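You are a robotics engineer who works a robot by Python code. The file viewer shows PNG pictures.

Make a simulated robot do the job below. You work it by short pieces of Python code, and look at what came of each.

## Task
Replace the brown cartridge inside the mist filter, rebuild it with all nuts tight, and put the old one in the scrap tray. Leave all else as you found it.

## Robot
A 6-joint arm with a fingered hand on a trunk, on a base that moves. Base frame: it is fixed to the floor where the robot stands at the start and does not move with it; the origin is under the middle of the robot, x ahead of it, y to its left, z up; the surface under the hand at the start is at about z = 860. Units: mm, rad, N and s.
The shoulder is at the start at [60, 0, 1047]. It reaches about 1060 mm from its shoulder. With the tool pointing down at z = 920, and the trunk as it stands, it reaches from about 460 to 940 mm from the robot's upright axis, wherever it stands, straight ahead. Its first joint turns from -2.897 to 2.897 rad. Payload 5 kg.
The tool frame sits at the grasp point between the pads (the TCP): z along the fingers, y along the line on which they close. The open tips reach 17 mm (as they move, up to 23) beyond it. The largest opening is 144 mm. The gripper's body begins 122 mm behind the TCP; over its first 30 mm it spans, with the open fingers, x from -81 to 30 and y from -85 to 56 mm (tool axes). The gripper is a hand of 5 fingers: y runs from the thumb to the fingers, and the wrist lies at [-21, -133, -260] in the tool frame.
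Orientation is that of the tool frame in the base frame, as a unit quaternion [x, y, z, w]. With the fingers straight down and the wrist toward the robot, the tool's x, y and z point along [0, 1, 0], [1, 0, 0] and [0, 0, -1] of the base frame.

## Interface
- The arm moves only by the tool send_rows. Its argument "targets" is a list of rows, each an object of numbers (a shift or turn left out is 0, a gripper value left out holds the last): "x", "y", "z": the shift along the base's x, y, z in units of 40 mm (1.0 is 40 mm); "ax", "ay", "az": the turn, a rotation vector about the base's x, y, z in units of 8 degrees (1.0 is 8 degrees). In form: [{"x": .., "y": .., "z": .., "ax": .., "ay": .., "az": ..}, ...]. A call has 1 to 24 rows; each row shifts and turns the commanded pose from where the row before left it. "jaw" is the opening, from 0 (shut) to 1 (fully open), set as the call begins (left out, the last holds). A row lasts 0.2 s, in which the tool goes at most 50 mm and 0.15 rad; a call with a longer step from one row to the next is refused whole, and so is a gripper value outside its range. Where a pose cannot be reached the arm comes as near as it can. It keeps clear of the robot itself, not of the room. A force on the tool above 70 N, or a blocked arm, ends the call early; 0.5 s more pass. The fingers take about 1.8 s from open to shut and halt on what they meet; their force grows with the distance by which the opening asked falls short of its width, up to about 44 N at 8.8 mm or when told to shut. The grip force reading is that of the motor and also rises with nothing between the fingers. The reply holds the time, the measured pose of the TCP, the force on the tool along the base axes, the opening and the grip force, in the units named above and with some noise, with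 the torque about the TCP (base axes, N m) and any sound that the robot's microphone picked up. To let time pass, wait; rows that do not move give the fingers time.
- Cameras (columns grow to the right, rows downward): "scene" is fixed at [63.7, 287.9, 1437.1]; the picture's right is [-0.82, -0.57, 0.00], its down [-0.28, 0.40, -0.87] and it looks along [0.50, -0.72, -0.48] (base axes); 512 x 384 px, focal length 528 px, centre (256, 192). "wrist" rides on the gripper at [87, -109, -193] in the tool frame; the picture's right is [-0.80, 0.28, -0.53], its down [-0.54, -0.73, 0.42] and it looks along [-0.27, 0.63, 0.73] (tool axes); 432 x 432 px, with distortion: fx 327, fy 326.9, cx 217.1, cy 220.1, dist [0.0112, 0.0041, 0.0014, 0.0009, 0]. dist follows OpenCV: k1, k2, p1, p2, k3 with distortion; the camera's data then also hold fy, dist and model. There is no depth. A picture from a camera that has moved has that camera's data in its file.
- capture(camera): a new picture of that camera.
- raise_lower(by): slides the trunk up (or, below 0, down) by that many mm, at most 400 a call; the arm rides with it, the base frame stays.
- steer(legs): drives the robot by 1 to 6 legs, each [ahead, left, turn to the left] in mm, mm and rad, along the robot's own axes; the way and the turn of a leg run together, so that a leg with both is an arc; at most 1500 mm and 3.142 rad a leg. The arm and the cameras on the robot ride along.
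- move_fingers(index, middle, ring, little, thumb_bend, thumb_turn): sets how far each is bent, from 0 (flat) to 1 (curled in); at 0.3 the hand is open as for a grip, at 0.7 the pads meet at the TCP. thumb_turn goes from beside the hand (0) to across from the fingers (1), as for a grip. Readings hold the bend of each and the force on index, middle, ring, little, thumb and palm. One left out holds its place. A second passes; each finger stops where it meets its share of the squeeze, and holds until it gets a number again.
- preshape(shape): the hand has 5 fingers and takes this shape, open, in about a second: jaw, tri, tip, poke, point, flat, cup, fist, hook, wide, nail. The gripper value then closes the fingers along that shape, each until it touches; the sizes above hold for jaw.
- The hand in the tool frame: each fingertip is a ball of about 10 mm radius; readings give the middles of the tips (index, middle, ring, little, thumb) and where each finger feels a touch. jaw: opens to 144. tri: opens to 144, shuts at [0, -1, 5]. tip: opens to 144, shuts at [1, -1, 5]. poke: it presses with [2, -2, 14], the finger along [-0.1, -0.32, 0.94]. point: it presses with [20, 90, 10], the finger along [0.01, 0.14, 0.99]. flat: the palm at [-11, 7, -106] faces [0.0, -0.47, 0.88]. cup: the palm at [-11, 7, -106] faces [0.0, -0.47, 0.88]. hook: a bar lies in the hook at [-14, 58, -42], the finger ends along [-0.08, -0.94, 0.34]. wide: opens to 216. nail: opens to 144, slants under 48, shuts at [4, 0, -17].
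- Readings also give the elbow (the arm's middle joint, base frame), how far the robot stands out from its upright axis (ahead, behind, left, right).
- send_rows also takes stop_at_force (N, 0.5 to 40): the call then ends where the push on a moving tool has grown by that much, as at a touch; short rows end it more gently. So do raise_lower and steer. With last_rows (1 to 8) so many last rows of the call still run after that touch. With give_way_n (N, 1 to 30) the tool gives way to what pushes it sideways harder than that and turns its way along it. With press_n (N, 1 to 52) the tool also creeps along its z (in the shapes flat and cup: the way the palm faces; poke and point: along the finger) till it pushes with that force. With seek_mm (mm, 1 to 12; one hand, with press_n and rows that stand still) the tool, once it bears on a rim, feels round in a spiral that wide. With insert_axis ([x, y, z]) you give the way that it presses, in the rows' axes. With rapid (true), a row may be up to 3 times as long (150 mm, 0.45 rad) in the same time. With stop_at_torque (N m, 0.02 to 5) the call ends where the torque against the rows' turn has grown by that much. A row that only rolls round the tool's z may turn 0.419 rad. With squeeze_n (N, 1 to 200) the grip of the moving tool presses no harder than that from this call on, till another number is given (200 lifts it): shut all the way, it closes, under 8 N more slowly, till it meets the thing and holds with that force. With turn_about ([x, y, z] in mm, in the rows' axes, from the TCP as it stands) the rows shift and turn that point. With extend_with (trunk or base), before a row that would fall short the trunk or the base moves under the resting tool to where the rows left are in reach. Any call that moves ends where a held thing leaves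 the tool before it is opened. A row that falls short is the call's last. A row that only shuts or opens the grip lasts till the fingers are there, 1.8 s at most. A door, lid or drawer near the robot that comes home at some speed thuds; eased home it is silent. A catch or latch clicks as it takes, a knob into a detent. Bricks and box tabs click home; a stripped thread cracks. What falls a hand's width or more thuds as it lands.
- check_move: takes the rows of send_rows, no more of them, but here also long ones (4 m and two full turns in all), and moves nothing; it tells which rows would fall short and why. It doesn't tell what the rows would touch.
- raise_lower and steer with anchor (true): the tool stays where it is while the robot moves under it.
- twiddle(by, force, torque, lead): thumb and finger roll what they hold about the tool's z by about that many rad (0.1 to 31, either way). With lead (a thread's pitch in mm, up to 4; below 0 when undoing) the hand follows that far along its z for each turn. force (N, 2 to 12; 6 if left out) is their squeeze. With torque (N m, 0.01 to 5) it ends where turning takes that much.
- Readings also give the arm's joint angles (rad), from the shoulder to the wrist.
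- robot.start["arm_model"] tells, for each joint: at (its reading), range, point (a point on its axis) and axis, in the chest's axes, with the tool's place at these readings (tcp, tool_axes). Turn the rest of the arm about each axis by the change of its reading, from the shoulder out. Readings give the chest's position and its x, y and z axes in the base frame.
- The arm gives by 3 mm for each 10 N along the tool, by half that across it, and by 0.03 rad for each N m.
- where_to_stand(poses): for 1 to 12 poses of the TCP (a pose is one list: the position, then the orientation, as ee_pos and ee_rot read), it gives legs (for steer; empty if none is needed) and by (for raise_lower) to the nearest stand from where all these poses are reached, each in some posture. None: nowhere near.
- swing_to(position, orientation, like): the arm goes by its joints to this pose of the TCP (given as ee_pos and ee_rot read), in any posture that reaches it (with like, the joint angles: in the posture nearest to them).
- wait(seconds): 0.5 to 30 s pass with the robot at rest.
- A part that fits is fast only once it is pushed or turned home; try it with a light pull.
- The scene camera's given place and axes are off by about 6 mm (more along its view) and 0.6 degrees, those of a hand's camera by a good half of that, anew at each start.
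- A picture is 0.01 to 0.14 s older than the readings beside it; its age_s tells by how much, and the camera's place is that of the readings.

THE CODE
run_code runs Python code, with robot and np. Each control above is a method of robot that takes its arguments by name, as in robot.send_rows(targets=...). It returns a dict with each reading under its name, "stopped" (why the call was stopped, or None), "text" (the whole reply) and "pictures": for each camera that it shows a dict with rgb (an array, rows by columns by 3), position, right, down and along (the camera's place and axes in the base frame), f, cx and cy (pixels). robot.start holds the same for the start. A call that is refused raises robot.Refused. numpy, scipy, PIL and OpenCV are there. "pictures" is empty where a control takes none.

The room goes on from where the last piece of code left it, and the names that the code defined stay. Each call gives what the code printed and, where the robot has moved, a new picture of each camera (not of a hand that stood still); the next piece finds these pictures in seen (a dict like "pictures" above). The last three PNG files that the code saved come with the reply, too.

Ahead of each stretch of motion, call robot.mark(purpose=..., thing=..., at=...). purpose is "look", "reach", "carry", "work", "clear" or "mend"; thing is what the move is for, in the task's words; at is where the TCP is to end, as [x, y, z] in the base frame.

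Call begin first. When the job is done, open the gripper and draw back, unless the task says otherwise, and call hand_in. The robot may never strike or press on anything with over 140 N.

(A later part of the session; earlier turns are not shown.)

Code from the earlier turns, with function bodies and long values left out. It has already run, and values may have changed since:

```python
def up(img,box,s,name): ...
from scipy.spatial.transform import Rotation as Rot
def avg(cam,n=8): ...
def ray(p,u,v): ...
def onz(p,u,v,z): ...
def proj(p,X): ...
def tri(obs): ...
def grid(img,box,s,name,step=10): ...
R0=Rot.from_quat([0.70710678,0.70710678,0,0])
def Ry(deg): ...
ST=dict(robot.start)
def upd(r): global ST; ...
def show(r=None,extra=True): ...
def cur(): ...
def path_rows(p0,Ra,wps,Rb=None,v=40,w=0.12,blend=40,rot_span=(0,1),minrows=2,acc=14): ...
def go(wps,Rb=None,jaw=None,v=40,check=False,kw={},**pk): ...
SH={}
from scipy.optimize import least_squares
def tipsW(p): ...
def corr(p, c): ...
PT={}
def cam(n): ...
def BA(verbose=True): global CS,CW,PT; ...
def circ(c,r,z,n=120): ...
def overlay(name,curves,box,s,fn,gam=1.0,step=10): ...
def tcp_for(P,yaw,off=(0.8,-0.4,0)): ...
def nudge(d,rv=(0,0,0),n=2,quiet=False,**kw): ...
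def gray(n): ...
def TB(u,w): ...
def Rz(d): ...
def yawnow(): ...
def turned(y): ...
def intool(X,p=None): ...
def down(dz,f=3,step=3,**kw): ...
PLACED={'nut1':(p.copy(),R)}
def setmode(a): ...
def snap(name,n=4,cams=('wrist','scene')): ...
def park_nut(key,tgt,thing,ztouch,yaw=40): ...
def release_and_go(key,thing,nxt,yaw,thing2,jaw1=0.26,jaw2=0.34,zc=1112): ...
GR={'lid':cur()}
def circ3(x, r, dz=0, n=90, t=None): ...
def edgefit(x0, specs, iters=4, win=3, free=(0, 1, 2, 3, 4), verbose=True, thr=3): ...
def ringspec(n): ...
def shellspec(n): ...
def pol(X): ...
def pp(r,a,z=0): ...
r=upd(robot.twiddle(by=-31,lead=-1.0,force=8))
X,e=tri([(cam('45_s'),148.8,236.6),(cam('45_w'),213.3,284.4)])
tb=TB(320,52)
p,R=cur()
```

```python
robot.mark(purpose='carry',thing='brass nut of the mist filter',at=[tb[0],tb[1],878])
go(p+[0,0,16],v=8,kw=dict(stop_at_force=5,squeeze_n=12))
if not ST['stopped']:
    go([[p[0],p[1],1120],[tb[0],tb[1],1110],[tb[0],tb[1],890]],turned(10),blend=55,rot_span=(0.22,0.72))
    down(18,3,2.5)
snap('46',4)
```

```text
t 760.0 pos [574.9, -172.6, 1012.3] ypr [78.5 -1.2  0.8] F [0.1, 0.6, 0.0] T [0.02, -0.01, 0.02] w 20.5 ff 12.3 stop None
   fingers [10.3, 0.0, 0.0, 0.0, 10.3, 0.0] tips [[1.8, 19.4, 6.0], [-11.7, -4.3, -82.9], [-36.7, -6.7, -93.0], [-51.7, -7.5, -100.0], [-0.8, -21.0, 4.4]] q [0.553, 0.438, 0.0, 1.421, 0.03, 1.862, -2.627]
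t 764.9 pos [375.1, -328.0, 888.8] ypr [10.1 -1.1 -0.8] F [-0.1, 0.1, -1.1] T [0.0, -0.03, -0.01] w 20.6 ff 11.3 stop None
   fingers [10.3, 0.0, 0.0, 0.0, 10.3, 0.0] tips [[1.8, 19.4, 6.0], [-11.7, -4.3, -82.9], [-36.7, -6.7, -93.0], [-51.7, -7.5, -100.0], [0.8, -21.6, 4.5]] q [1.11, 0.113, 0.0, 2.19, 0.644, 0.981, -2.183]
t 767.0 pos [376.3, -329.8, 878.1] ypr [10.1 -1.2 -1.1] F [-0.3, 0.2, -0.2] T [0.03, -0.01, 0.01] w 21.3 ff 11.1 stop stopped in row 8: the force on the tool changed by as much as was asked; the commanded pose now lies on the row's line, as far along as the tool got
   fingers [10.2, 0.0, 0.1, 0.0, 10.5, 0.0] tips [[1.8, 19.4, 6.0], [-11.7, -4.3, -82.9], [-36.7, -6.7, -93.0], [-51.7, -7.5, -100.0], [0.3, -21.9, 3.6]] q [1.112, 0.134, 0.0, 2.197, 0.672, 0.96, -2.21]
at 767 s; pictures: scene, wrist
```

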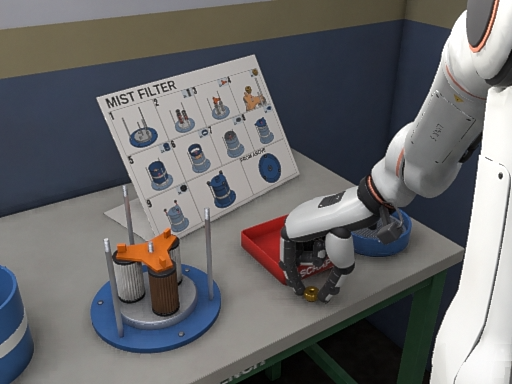

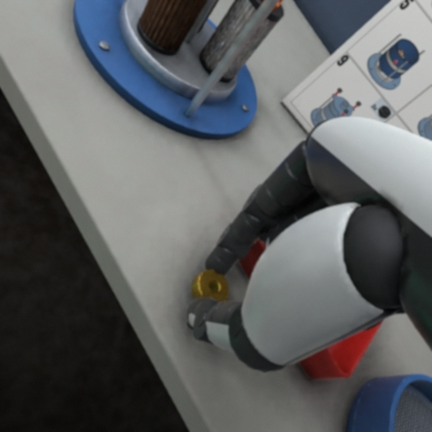

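```python
C=np.array([573.0,-171.8])
Rg=Rz(7.7)*Rot.from_euler('y',-2,degrees=True)*R0
def tcp_sp(z): return tcp_for([C[0],C[1],z],Rg,(18.0,-0.5,5))
p,R=cur(); PLACED['brass']=(p.copy(),R)
robot.mark(purpose='clear',thing='brass nut of the mist filter',at=[p[0],p[1],p[2]+40])
nudge([0,0,0],n=1,jaw=0.24); snap('brassb',4)
t=tcp_sp(995)
robot.mark(purpose='reach',thing='orange cartridge clamp',at=list(tcp_sp(967)))
go([[p[0],p[1],1115],[t[0],t[1],1120],[t[0],t[1],1060]],Rg,blend=55,rot_span=(0.2,0.8))
go(t,Rg,jaw=0.40,v=16)
snap('47',4)
def spider(c,a,z,tilt=(0,0)):
    pts=[]
    for k in range(3):
        b=np.radians(a+120*k); e=np.array([np.cos(b),np.sin(b)]); n=np.array([-e[1],e[0]])
        b2=b+np.pi/3
        pts+=[50.6*e-12.3*n,50.6*e+12.3*n,24.6*np.array([np.cos(b2),np.sin(b2)])]
    pts=np.array(pts+pts[:1]); out=np.concatenate([np.linspace(pts[i],pts[i+1],10,endpoint=False) for i in range(9)])
    return Rot.from_rotvec(np.radians([tilt[0],tilt[1],0])).apply(np.c_[out,np.zeros(len(out))])+[c[0],c[1],z]
overlay('47_w',[spider(C,37.7,969.5),tipsW(SH['47_w'])[[0,4]]],(90,200,270,380),6,'a.png',gam=0.7)
overlay('47_s',[spider(C,37.7,969.5),tipsW(SH['47_w'])[[0,4]]],(95,190,215,290),8,'b.png',gam=0.7)
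```

```text
t 769.1 pos [376.9, -328.5, 878.1] ypr [10.1 -1.2 -1.1] F [0.0, -0.4, 0.2] T [0.01, 0.04, 0.0] w 34.9 ff 0.2 stop None
   fingers [0.0, 0.1, 0.0, 0.0, 0.4, 0.0] tips [[0.7, 28.1, 6.2], [-11.4, -5.9, -66.7], [-36.0, -9.3, -78.5], [-51.7, -12.2, -87.8], [0.1, -29.2, 4.1]] q [1.108, 0.136, 0.0, 2.196, 0.674, 0.958, -2.208]
t 772.8 pos [574.0, -189.8, 1060.4] ypr [ 7.5 -2.   0.2] F [0.5, 0.1, -0.4] T [0.0, 0.01, -0.02] w 34.9 ff 0.0 stop None
   fingers [0.1, 0.1, 0.0, 0.0, 0.0, 0.0] tips [[0.7, 28.1, 6.2], [-11.7, -5.3, -67.1], [-36.0, -9.3, -78.5], [-51.7, -12.2, -87.8], [0.1, -29.2, 4.1]] q [0.546, -0.007, 0.0, 1.878, 0.333, 0.932, -1.236]
t 774.2 pos [576.7, -189.1, 999.3] ypr [ 7.5 -1.9  0.2] F [0.2, -0.2, -0.8] T [0.02, -0.02, -0.01] w 57.0 ff 0.0 stop None
   fingers [0.0, 0.0, 0.0, 0.1, 0.1, 0.0] tips [[-0.3, 39.6, 6.1], [-11.7, -5.3, -67.1], [-36.0, -9.3, -78.5], [-51.7, -12.2, -87.8], [-0.1, -40.3, 3.7]] q [0.545, 0.045, 0.0, 1.974, 0.469, 0.787, -1.321]
at 774 s; pictures: scene, wrist, a.png, b.png
```

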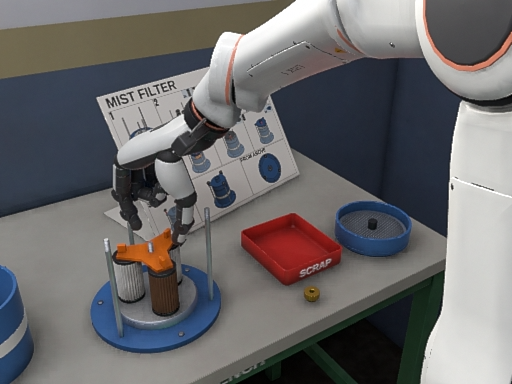

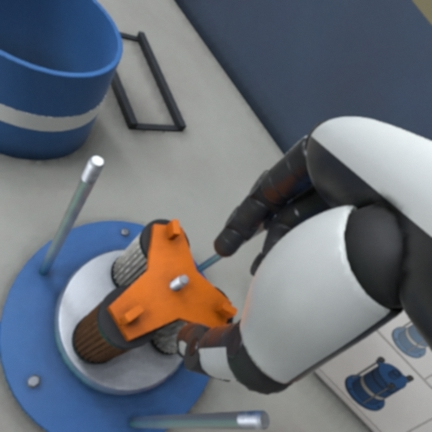

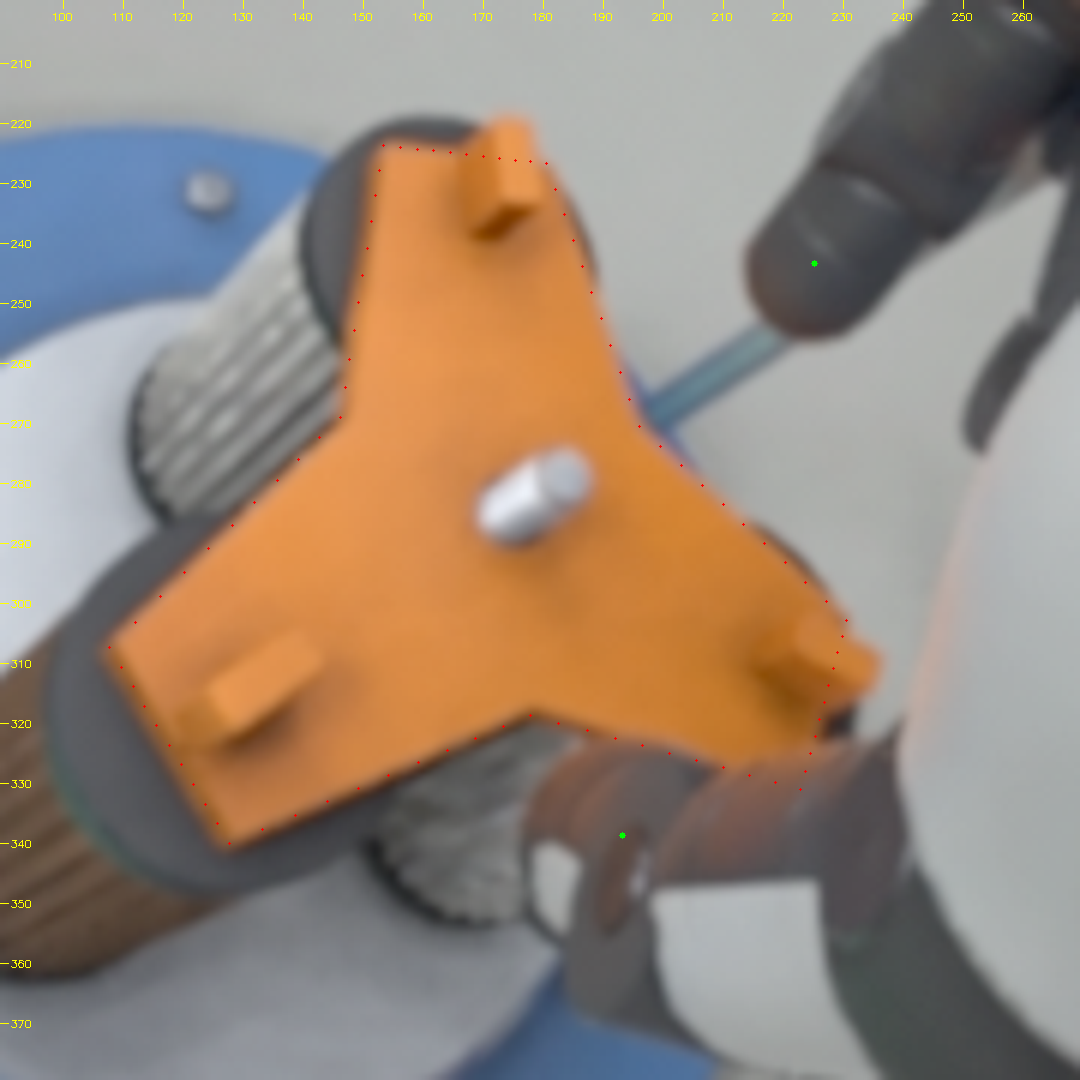

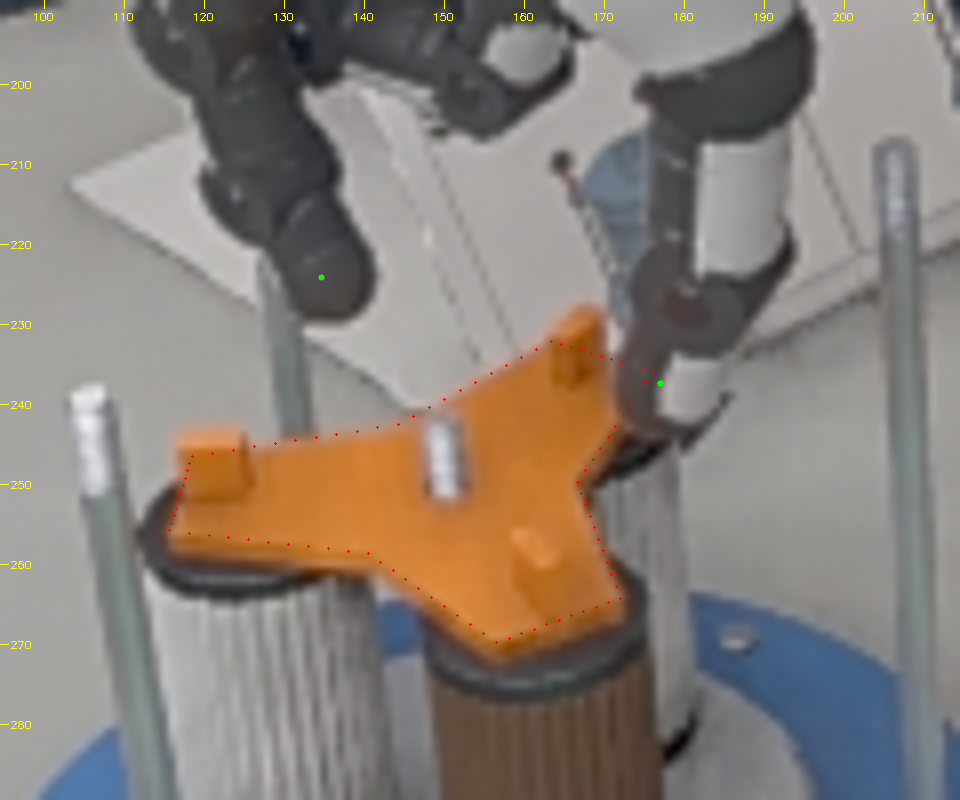

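```python
t=tcp_sp(967); print(t)
go(t,Rg,v=10,kw=dict(stop_at_force=4))
snap('48',4)
overlay('48_w',[spider(C,37.7,969.5),tipsW(SH['48_w'])[[0,4]]],(90,200,270,380),6,'a.png',gam=0.7)
overlay('48_s',[spider(C,37.7,969.5),tipsW(SH['48_w'])[[0,4]]],(95,190,215,290),8,'b.png',gam=0.7)
print(tipsW(SH['48_w'])[[0,4]])
```

```text
[ 575.7 -189.6  972. ]
t 775.7 pos [576.0, -190.3, 973.3] ypr [ 8.  -1.8  0.4] F [-1.1, 0.2, -0.1] T [0.01, 0.01, 0.0] w 57.0 ff 0.0 stop None
   fingers [0.0, 0.1, 0.0, 0.0, 0.0, 0.1] tips [[-0.3, 39.6, 6.1], [-11.7, -5.3, -67.1], [-36.0, -9.3, -78.5], [-51.7, -12.2, -87.8], [-0.1, -40.3, 3.7]] q [0.55, 0.075, 0.0, 2.009, 0.552, 0.738, -1.395]
[[ 615.4 -185.   968.5]
 [ 536.2 -196.   968.3]]
at 776 s; pictures: scene, wrist, a.png, b.png
```

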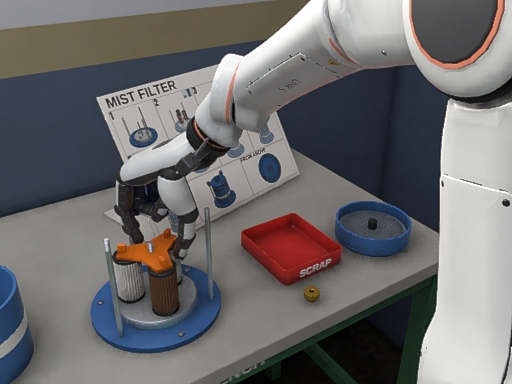

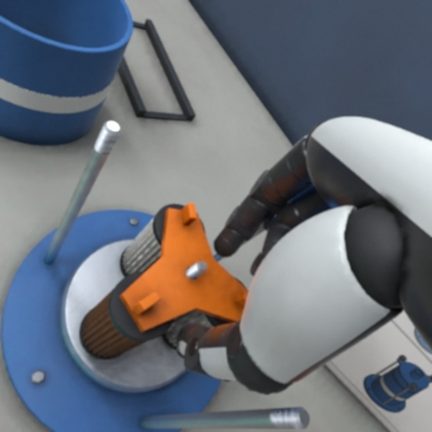

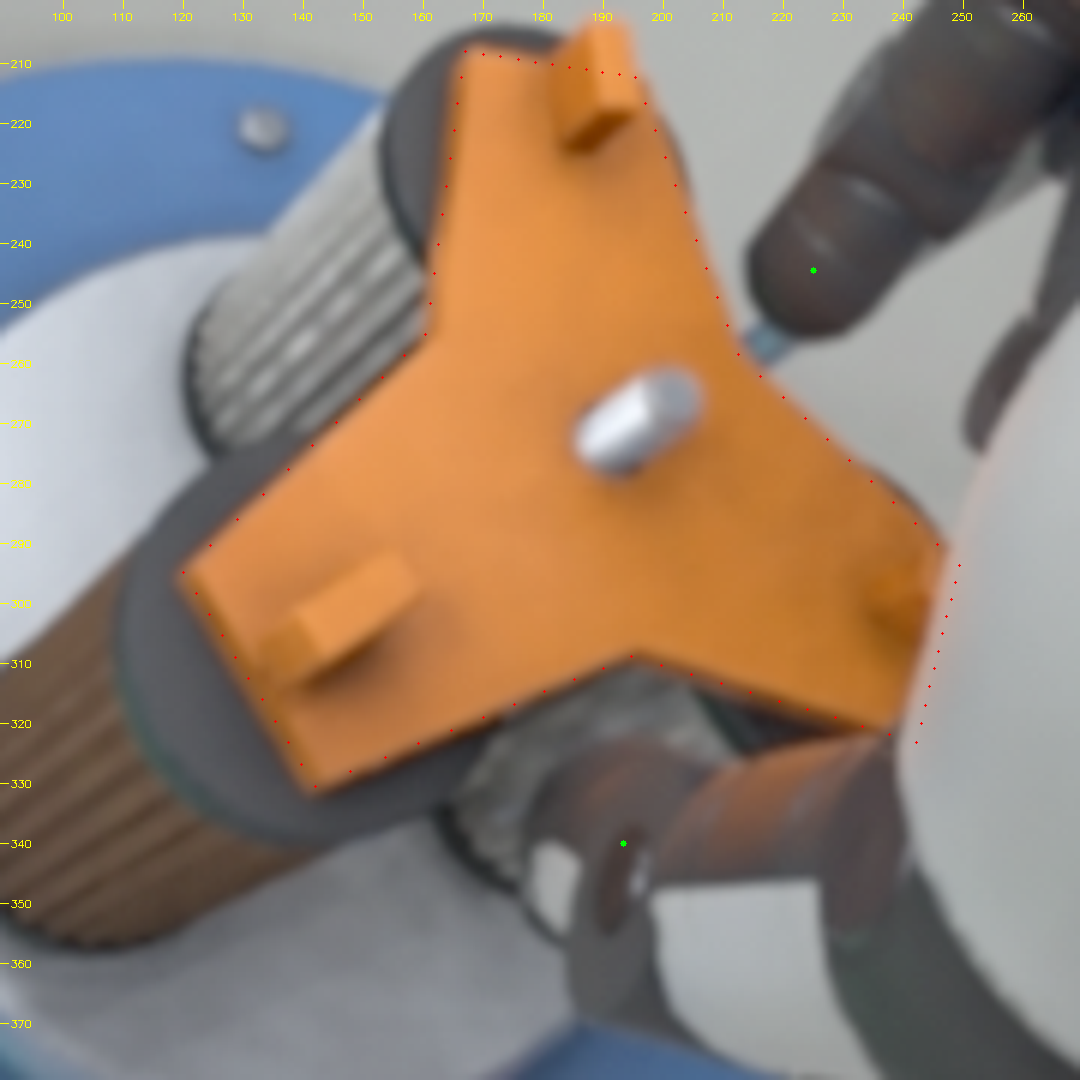

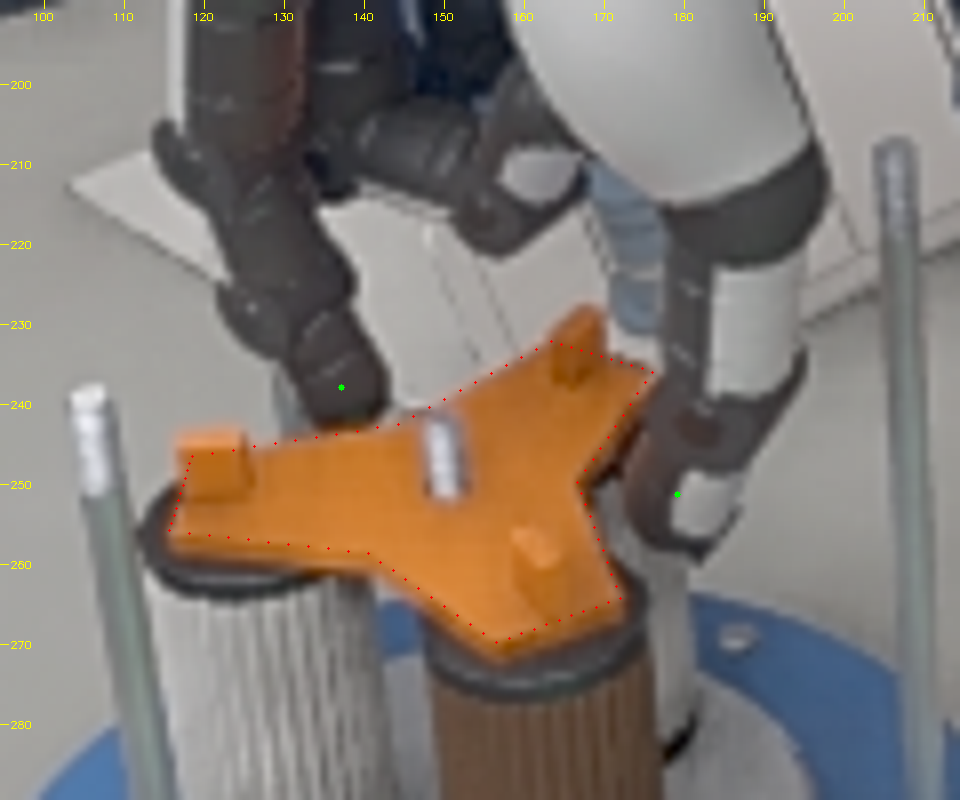

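```python
nudge([0,0.5,-1.3],n=1,quiet=True)
r=nudge([0,0,0],n=1,jaw=0.0,squeeze_n=14); print(r['touch'])
GR['spider']=cur(); snap('49',4)
tsp=TB(115,290)
robot.mark(purpose='carry',thing='orange cartridge clamp',at=[tsp[0],tsp[1],880])
r=nudge([0,0,9],n=3,stop_at_force=5); print(r['touch'])
snap('50',4)
dz=SH['50_w']['ee_pos']-SH['49_w']['ee_pos']
overlay('50_w',[spider(C+dz[:2],37.7,969.5+dz[2]),tipsW(SH['50_w'])[[0,4]]],(90,200,270,380),6,'a.png',gam=0.7)
overlay('50_s',[spider(C+dz[:2],37.7,969.5+dz[2]),tipsW(SH['50_w'])[[0,4]]],(95,190,215,290),8,'b.png',gam=0.7)
```

```text
t 778.4 pos [575.6, -188.4, 971.9] ypr [ 7.9 -2.1  0.5] F [0.3, -1.1, -0.5] T [-0.01, -0.02, -0.06] w 33.2 ff 13.3 stop None
   fingers [12.2, 0.0, 0.0, 0.0, 11.4, 0.1] tips [[-0.5, 26.1, 6.0], [-12.7, -5.5, -79.4], [-35.1, -8.7, -89.2], [-51.3, -10.6, -96.8], [0.3, -29.7, 3.7]] q [0.548, 0.075, 0.0, 2.014, 0.557, 0.733, -1.396]
[[1.8, 19.2, 5.6], None, None, None, [2.5, -21.4, 3.4]]
t 779.4 pos [576.4, -189.2, 980.8] ypr [ 7.9 -1.9  0.1] F [1.7, -1.3, 0.1] T [-0.03, 0.01, 0.0] w 33.3 ff 13.5 stop None
   fingers [13.2, 0.1, 0.0, 0.1, 11.6, 0.1] tips [[-0.5, 26.1, 6.0], [-11.5, -3.0, -82.9], [-36.2, -6.1, -92.3], [-51.1, -8.2, -100.2], [0.3, -29.7, 3.7]] q [0.548, 0.065, 0.0, 2.004, 0.532, 0.749, -1.375]
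[[2.1, 19.1, 6.0], None, None, None, [2.2, -20.6, 4.3]]
at 779 s; pictures: scene, wrist, a.png, b.png
```

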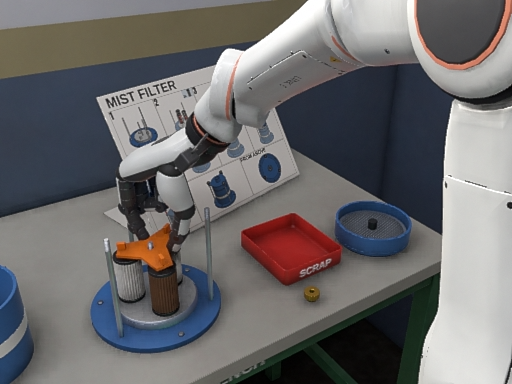

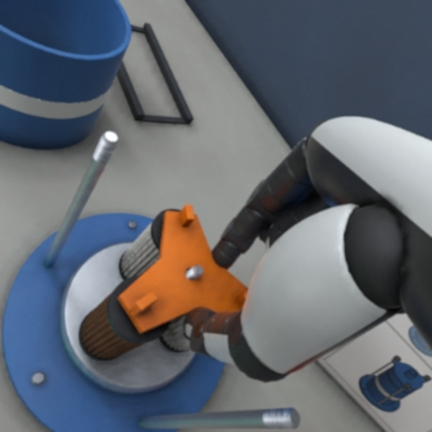

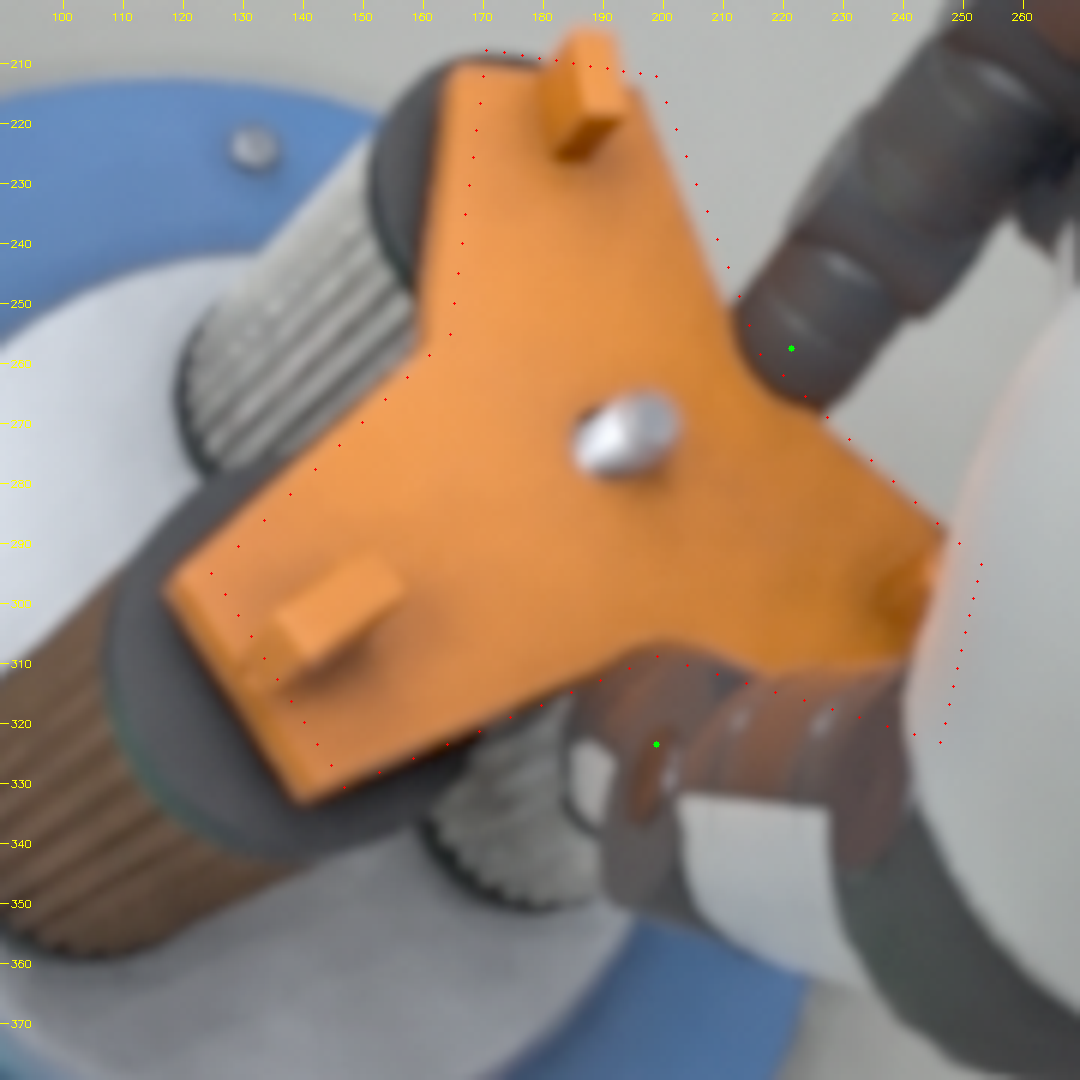

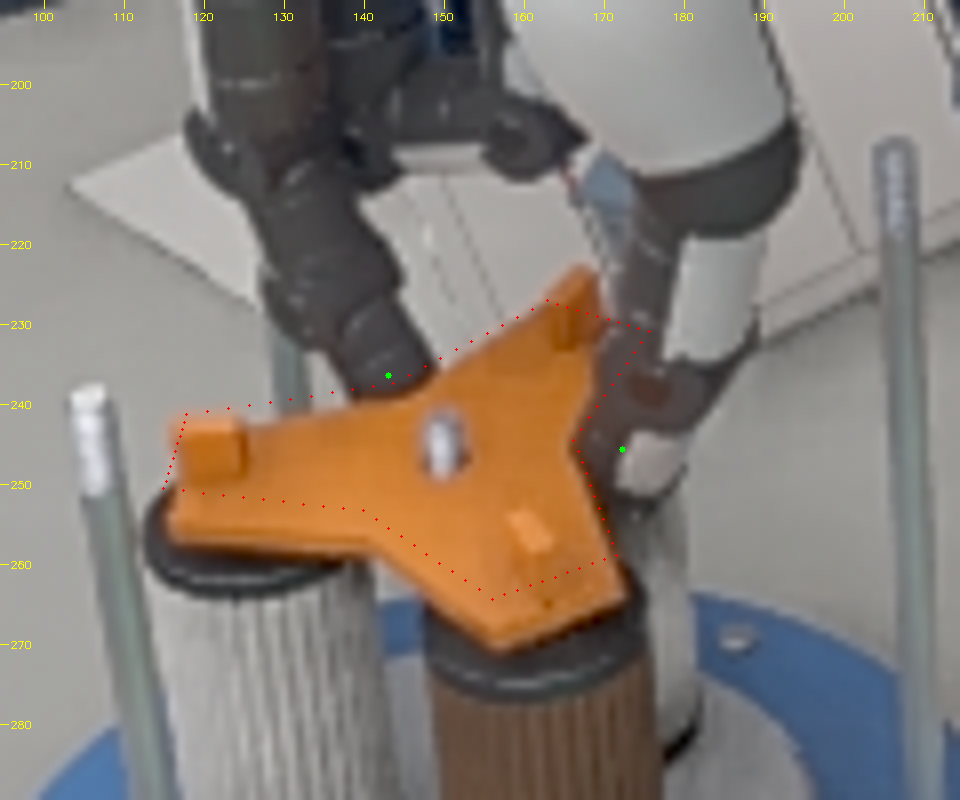

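```python
def sp_pts(x):
    pts=[]
    for k in range(3):
        b=np.radians(x[5]+120*k); e=np.array([np.cos(b),np.sin(b)]); n=np.array([-e[1],e[0]]); b2=b+np.pi/3
        pts+=[50.6*e-12.3*n,50.6*e+12.3*n,24.6*np.array([np.cos(b2),np.sin(b2)])]
    return Rot.from_rotvec(np.radians([x[3],x[4],0])).apply(np.c_[np.array(pts),np.zeros(9)])+x[:3]
def fit_sp(obs,x0):
    f=lambda x: np.concatenate([proj(cam(n),sp_pts(x)[i])[0]-[u,v] for n,i,u,v in obs])
    s=least_squares(f,np.array(x0,float)); print('spider',s.x,'rms',np.sqrt(np.mean(s.fun**2)).round(2)); return s.x
# vertex order: 0,1 arm L; 2 notch; 3,4 arm N; 5 notch; 6,7 arm R; 8 notch
x=fit_sp([('50_w',0,196.0,214.3),('50_w',1,164.5,209.6),('50_w',2,160.0,257.5),('50_w',3,120.3,295.0),('50_w',4,141.8,331.5),('50_w',7,247.5,288.5),('50_s',1,115.7,253.8),('50_s',2,140.8,256.3),('50_s',3,157.0,268.3),('50_s',4,172.5,262.0)],[573,-172,975,0,0,37.7])
x48=fit_sp([('48_w',0,196.0,211.8),('48_w',1,167.0,207.4),('48_w',2,161.5,255.5),('48_w',3,122.0,293.0),('48_w',4,143.5,330.0),('48_w',7,247.0,290.5),('48_s',1,115.7,256.2),('48_s',2,141,258.6),('48_s',3,157.0,270.0),('48_s',4,172.3,264.7)],[573,-172,975,0,0,37.7])
```

```text
spider [ 574.7 -171.1  973.3   -1.3   -1.    38.8] rms 1.3
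spider [ 575.2 -172.1  967.2    1.8   -0.4   38.7] rms 0.7
at 779 s; pictures: none, as the robot has not moved
```

```python
r=nudge([0,0,0],n=1,squeeze_n=26,quiet=True)
r=nudge([-0.8,0.6,8],n=3,stop_at_force=5); print(r['touch'])
snap('51',6)
dz=SH['51_w']['ee_pos']-SH['49_w']['ee_pos']
overlay('51_w',[spider(C+dz[:2],37.7,969.5+dz[2]),tipsW(SH['51_w'])[[0,4]]],(90,200,270,380),6,'a.png',gam=0.7)
overlay('51_s',[spider(C+dz[:2],37.7,969.5+dz[2]),tipsW(SH['51_w'])[[0,4]]],(95,190,215,290),8,'b.png',gam=0.7)
```

```text
t 781.1 pos [575.1, -189.2, 987.2] ypr [ 7.9 -2.   0.2] F [4.5, -2.5, -2.2] T [-0.05, -0.04, -0.09] w 33.4 ff 25.6 stop None
   fingers [26.4, 0.1, 0.1, 0.0, 22.1, 0.1] tips [[1.7, 25.3, 5.8], [-12.9, -2.8, -83.6], [-36.2, -6.1, -92.3], [-51.1, -8.2, -100.2], [-0.6, -28.1, 3.3]] q [0.548, 0.056, 0.0, 1.995, 0.515, 0.763, -1.363]
[[1.8, 18.6, 5.8], None, None, None, [0.0, -19.9, 3.4]]
at 781 s; pictures: scene, wrist, a.png, b.png
```

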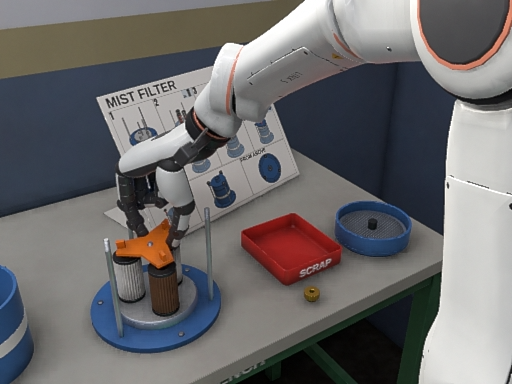

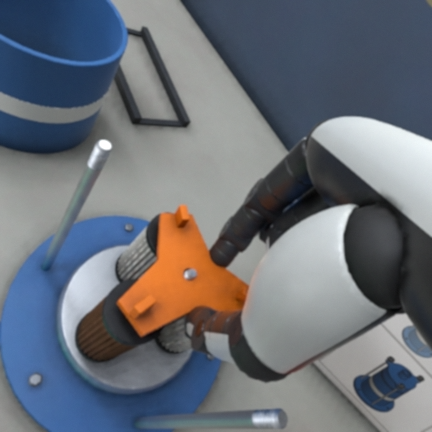

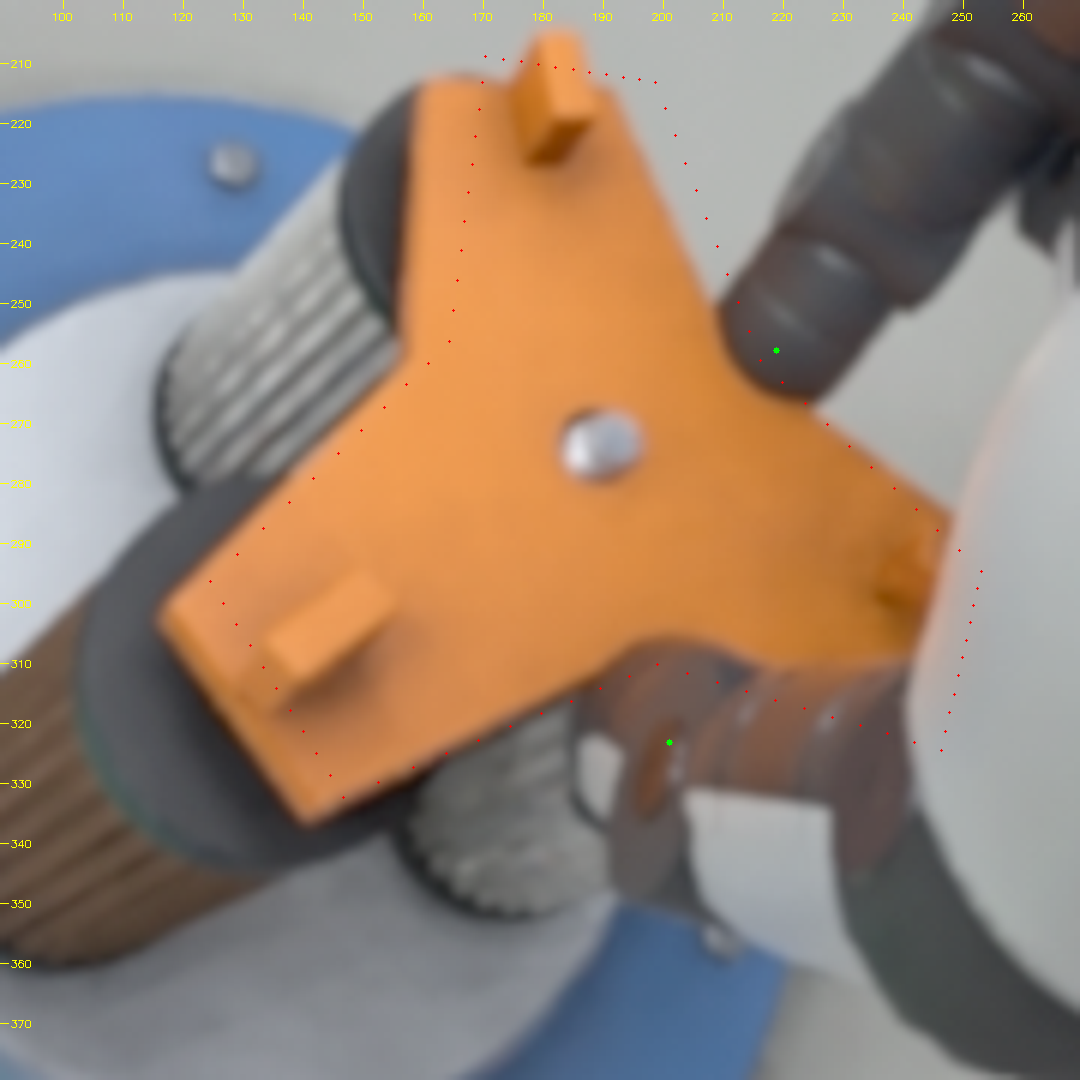

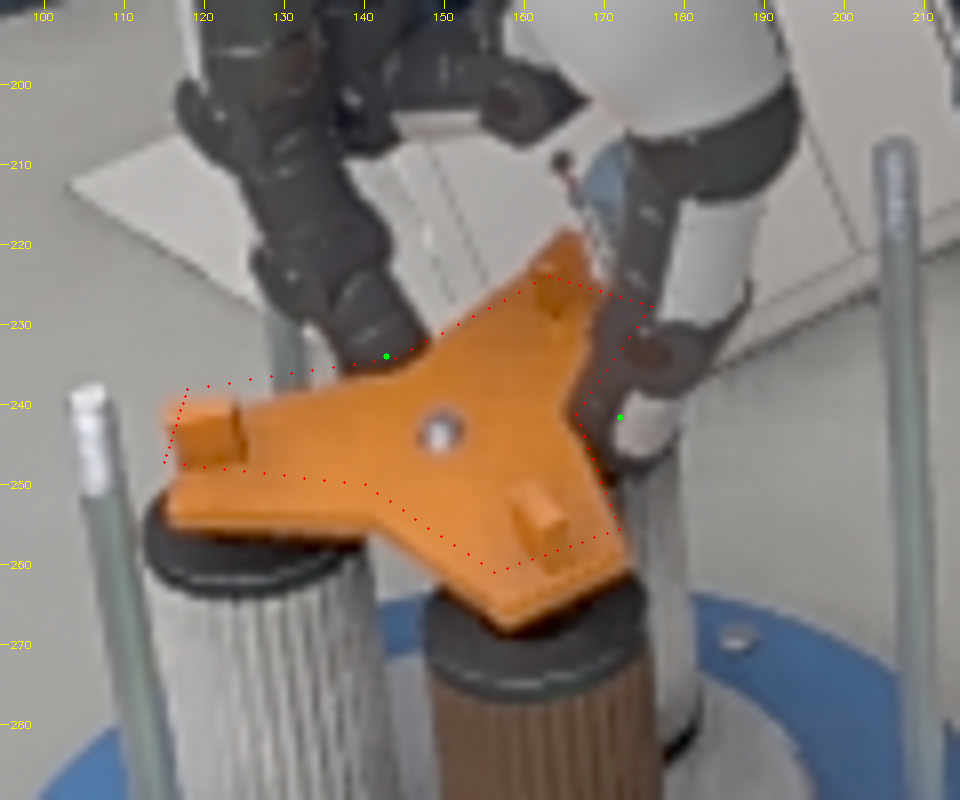

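```python
x=fit_sp([('51_w',0,191.5,214.8),('51_w',1,159.8,211.8),('51_w',2,156.6,258.5),('51_w',3,119.3,298.5),('51_w',4,142.5,335.0),('51_w',7,247.5,285.0),('51_s',1,115.5,253.0),('51_s',2,141.0,254.8),('51_s',3,157.5,266.3),('51_s',4,172.8,258.3)],[573,-172,975,0,0,37.7])
p,R=cur()
r=nudge([2.2,-1.0,0],rv=[6,0.8,0],n=4,turn_about=[float(v) for v in (np.array([573,-171.8,978])-p)],stop_at_force=8)
r=upd(robot.wait(seconds=0.6)); print(r['mean force'],r['torque'],r['finger forces'])
snap('52',6)
overlay('52_w',[spider(C,37.7,980),tipsW(SH['52_w'])[[0,4]]],(90,200,270,380),6,'a.png',gam=0.7)
overlay('52_s',[spider(C,37.7,980),tipsW(SH['52_w'])[[0,4]]],(95,190,215,290),8,'b.png',gam=0.7)
```

```text
spider [ 573.7 -169.8  979.2   -4.4   -0.6   40.9] rms 1.38
t 782.4 pos [577.0, -190.0, 985.4] ypr [ 7.8 -1.2  6.3] F [0.8, -2.2, 0.9] T [0.01, -0.01, 0.01] w 33.3 ff 26.3 stop None
   fingers [23.7, 0.0, 0.0, 0.0, 23.6, 0.0] tips [[2.6, 24.9, 6.6], [-12.9, -2.8, -83.6], [-36.2, -6.1, -92.3], [-51.1, -8.2, -100.2], [1.3, -27.9, 3.2]] q [0.595, 0.112, 0.0, 1.943, 0.55, 0.881, -1.422]
[0.46, -1.67, -0.22] [0.0, 0.01, 0.01] [23.5, 0.0, 0.0, 0.1, 23.6, 0.0]
at 783 s; pictures: scene, wrist, a.png, b.png
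```

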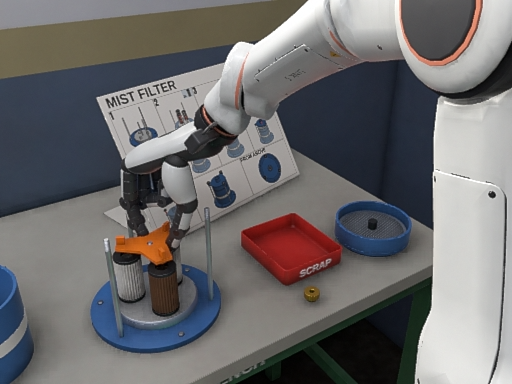

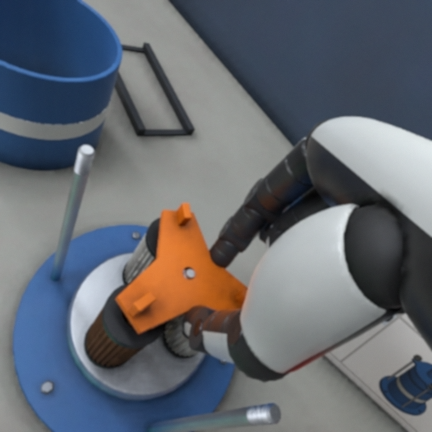

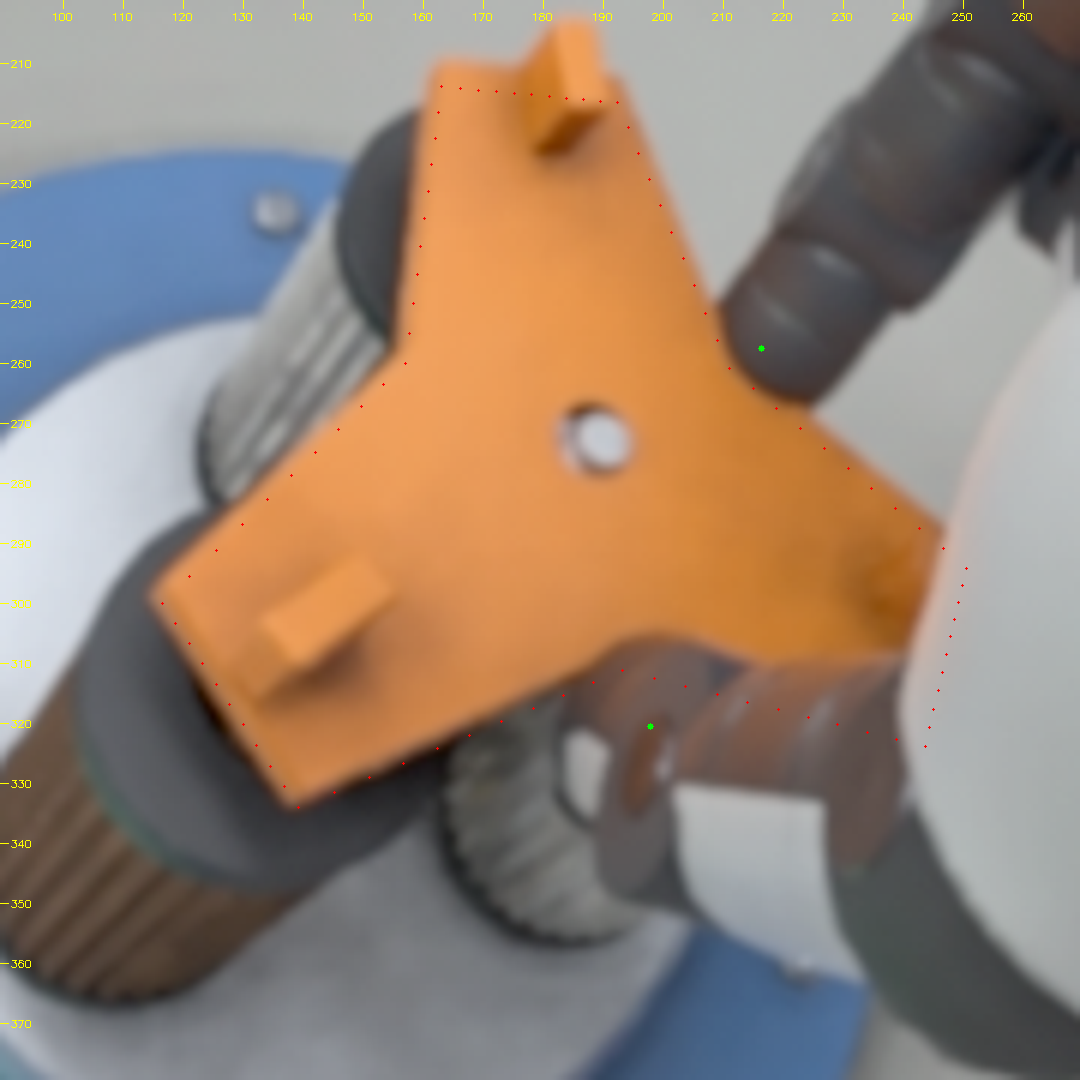

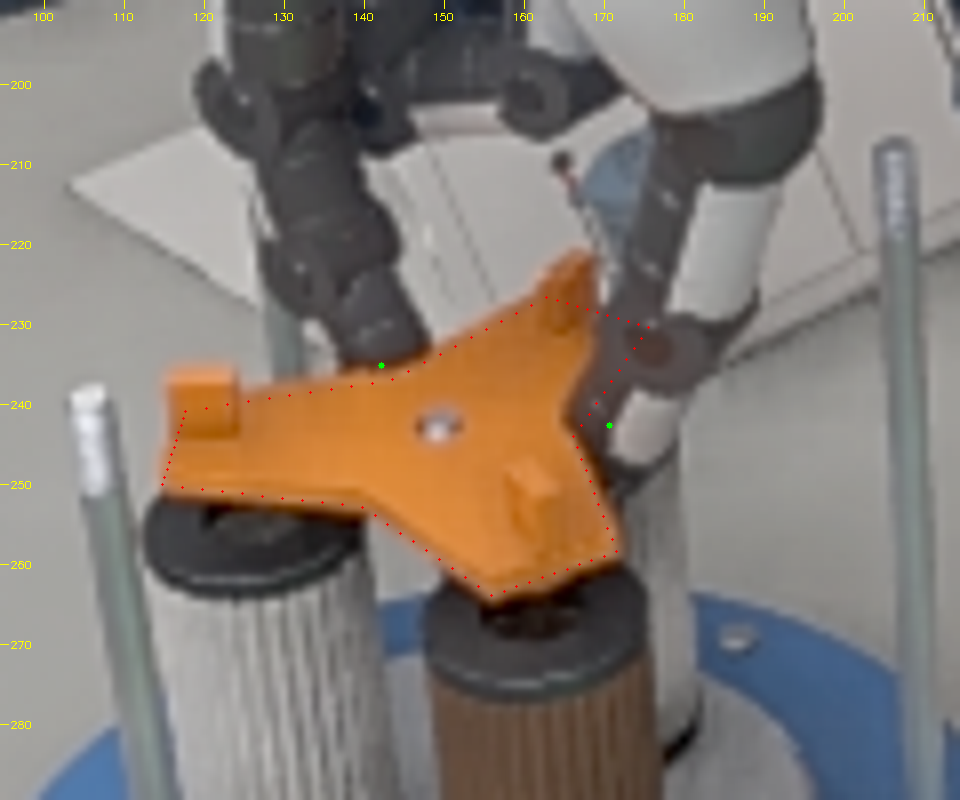

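```python
r=nudge([0.2,-1.0,2],n=1,quiet=True,stop_at_force=5)
r=nudge([0,0,14],n=4,stop_at_force=5)
snap('53',6)
overlay('53_w',[spider(C,37.7,997),tipsW(SH['53_w'])[[0,4]]],(90,200,270,380),6,'a.png',gam=0.7)
overlay('53_s',[spider(C,37.7,997),tipsW(SH['53_w'])[[0,4]]],(95,190,215,290),8,'b.png',gam=0.7)
```

```text
t 784.7 pos [575.8, -189.9, 1003.2] ypr [ 7.8 -1.2  6.3] F [0.2, 0.1, -0.5] T [-0.03, -0.02, 0.0] w 33.3 ff 26.6 stop None
   fingers [23.2, 0.0, 0.0, 0.1, 23.4, 0.0] tips [[2.6, 24.9, 6.6], [-12.9, -2.8, -83.6], [-36.2, -6.1, -92.3], [-51.1, -8.2, -100.2], [2.3, -27.9, 3.5]] q [0.597, 0.094, 0.0, 1.92, 0.511, 0.916, -1.395]
at 785 s; pictures: scene, wrist, a.png, b.png
```

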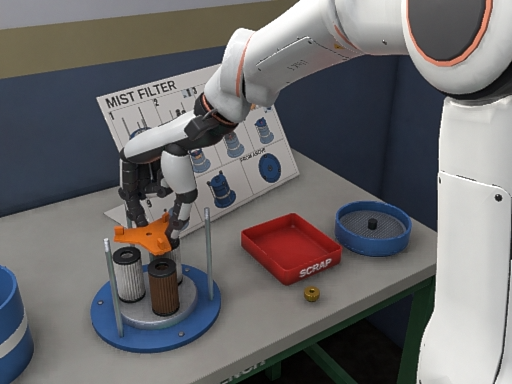

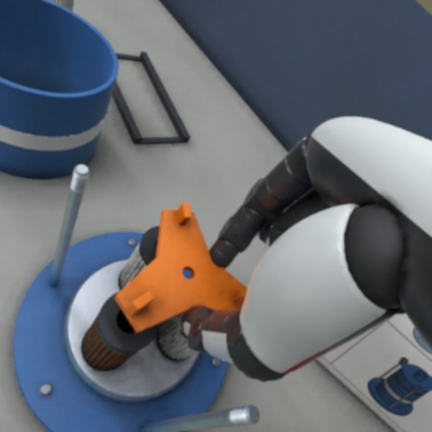

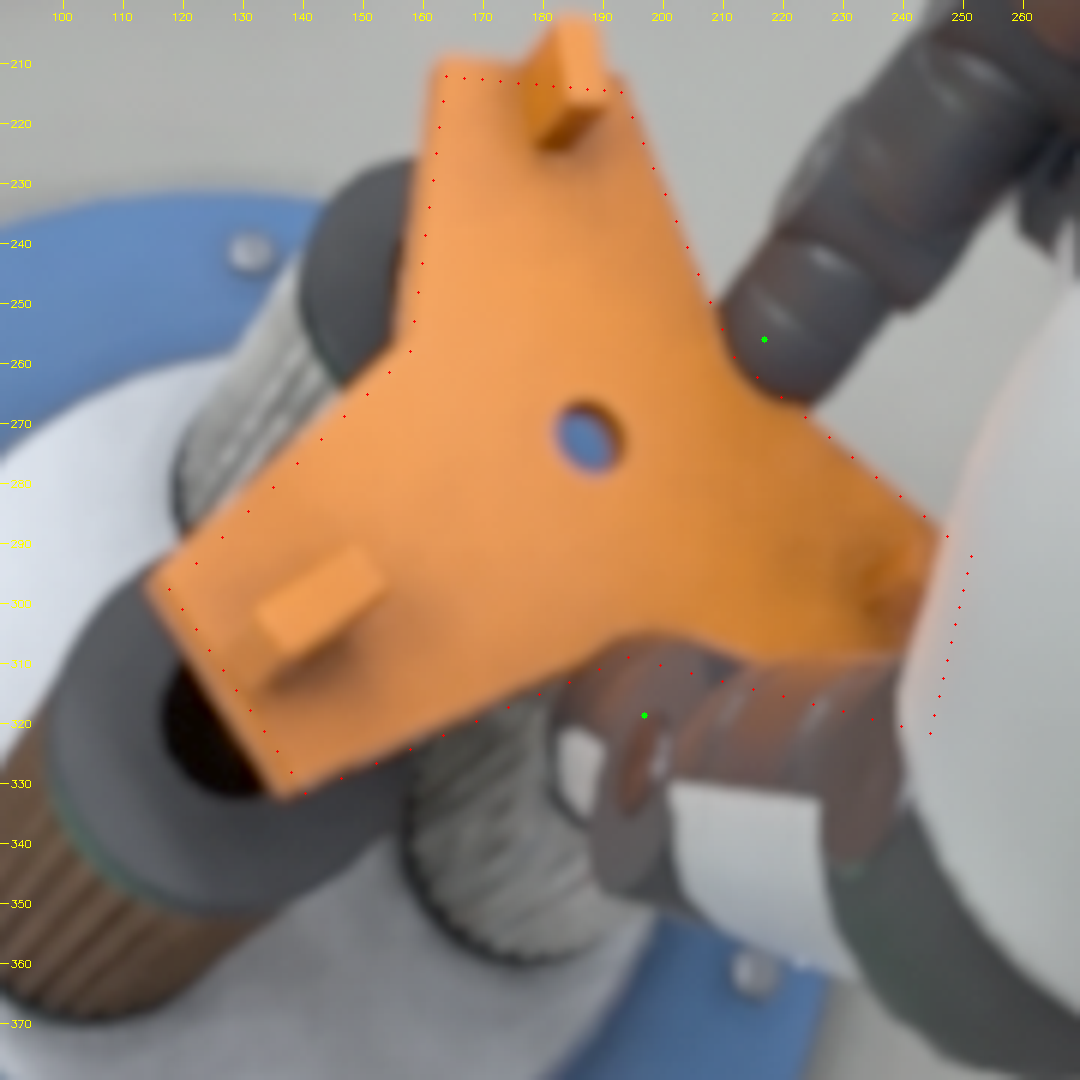

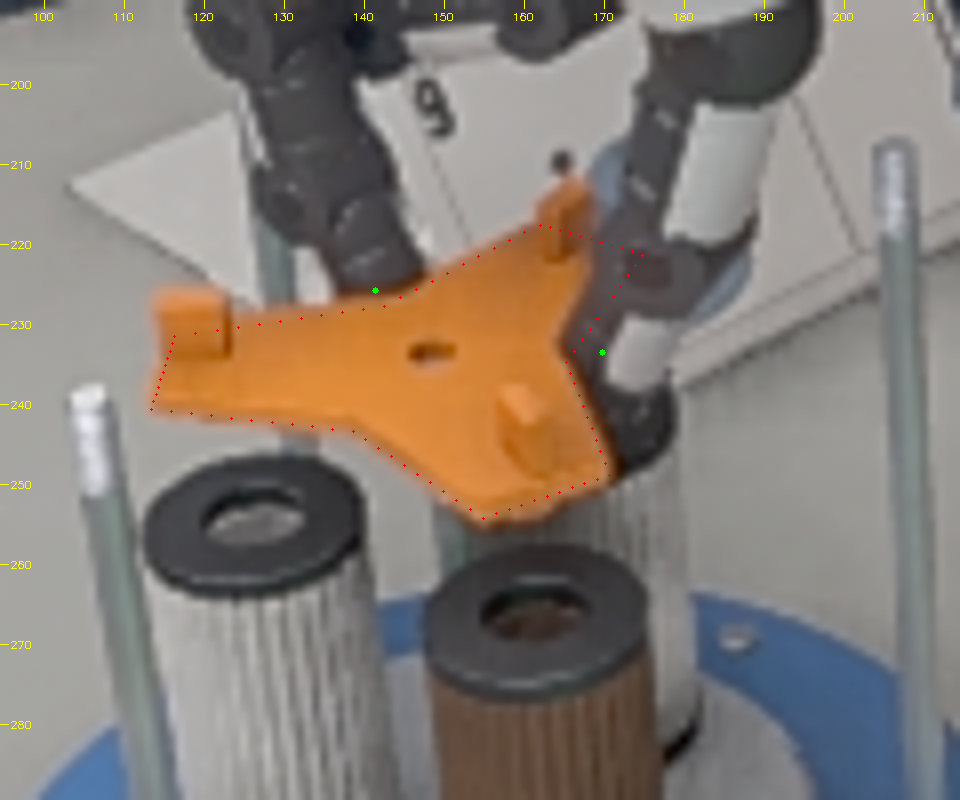

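```python
x=fit_sp([('53_w',0,193.0,212.0),('53_w',1,162.5,208.8),('53_w',2,155.5,257.0),('53_w',3,116.0,294.5),('53_w',4,138.5,331.0),('53_w',7,246.5,288.0),('53_s',1,113.3,237.7),('53_s',2,138.8,240.8),('53_s',3,154.3,251.5),('53_s',4,170.3,246.5)],[573,-172,1000,0,0,37.7])
X,e=tri([(cam('53_s'),148.3,233.4),(cam('53_w'),187.8,272.0)]); print(X,e,intool(X)); SPOFF=intool(X)
grid(SH['38_w']['rgb'],(80,80,230,210),6,'a.png')
grid(SH['21_w']['rgb'],(150,70,250,160),8,'b.png')
```

```text
spider [ 571.6 -169.5 1000.3    4.     0.7   38.6] rms 1.16
[ 571.2 -169.6 1002. ] [0.1, 0.1] [20.5 -1.9  3.3]
at 785 s; pictures: a.png, b.png
```

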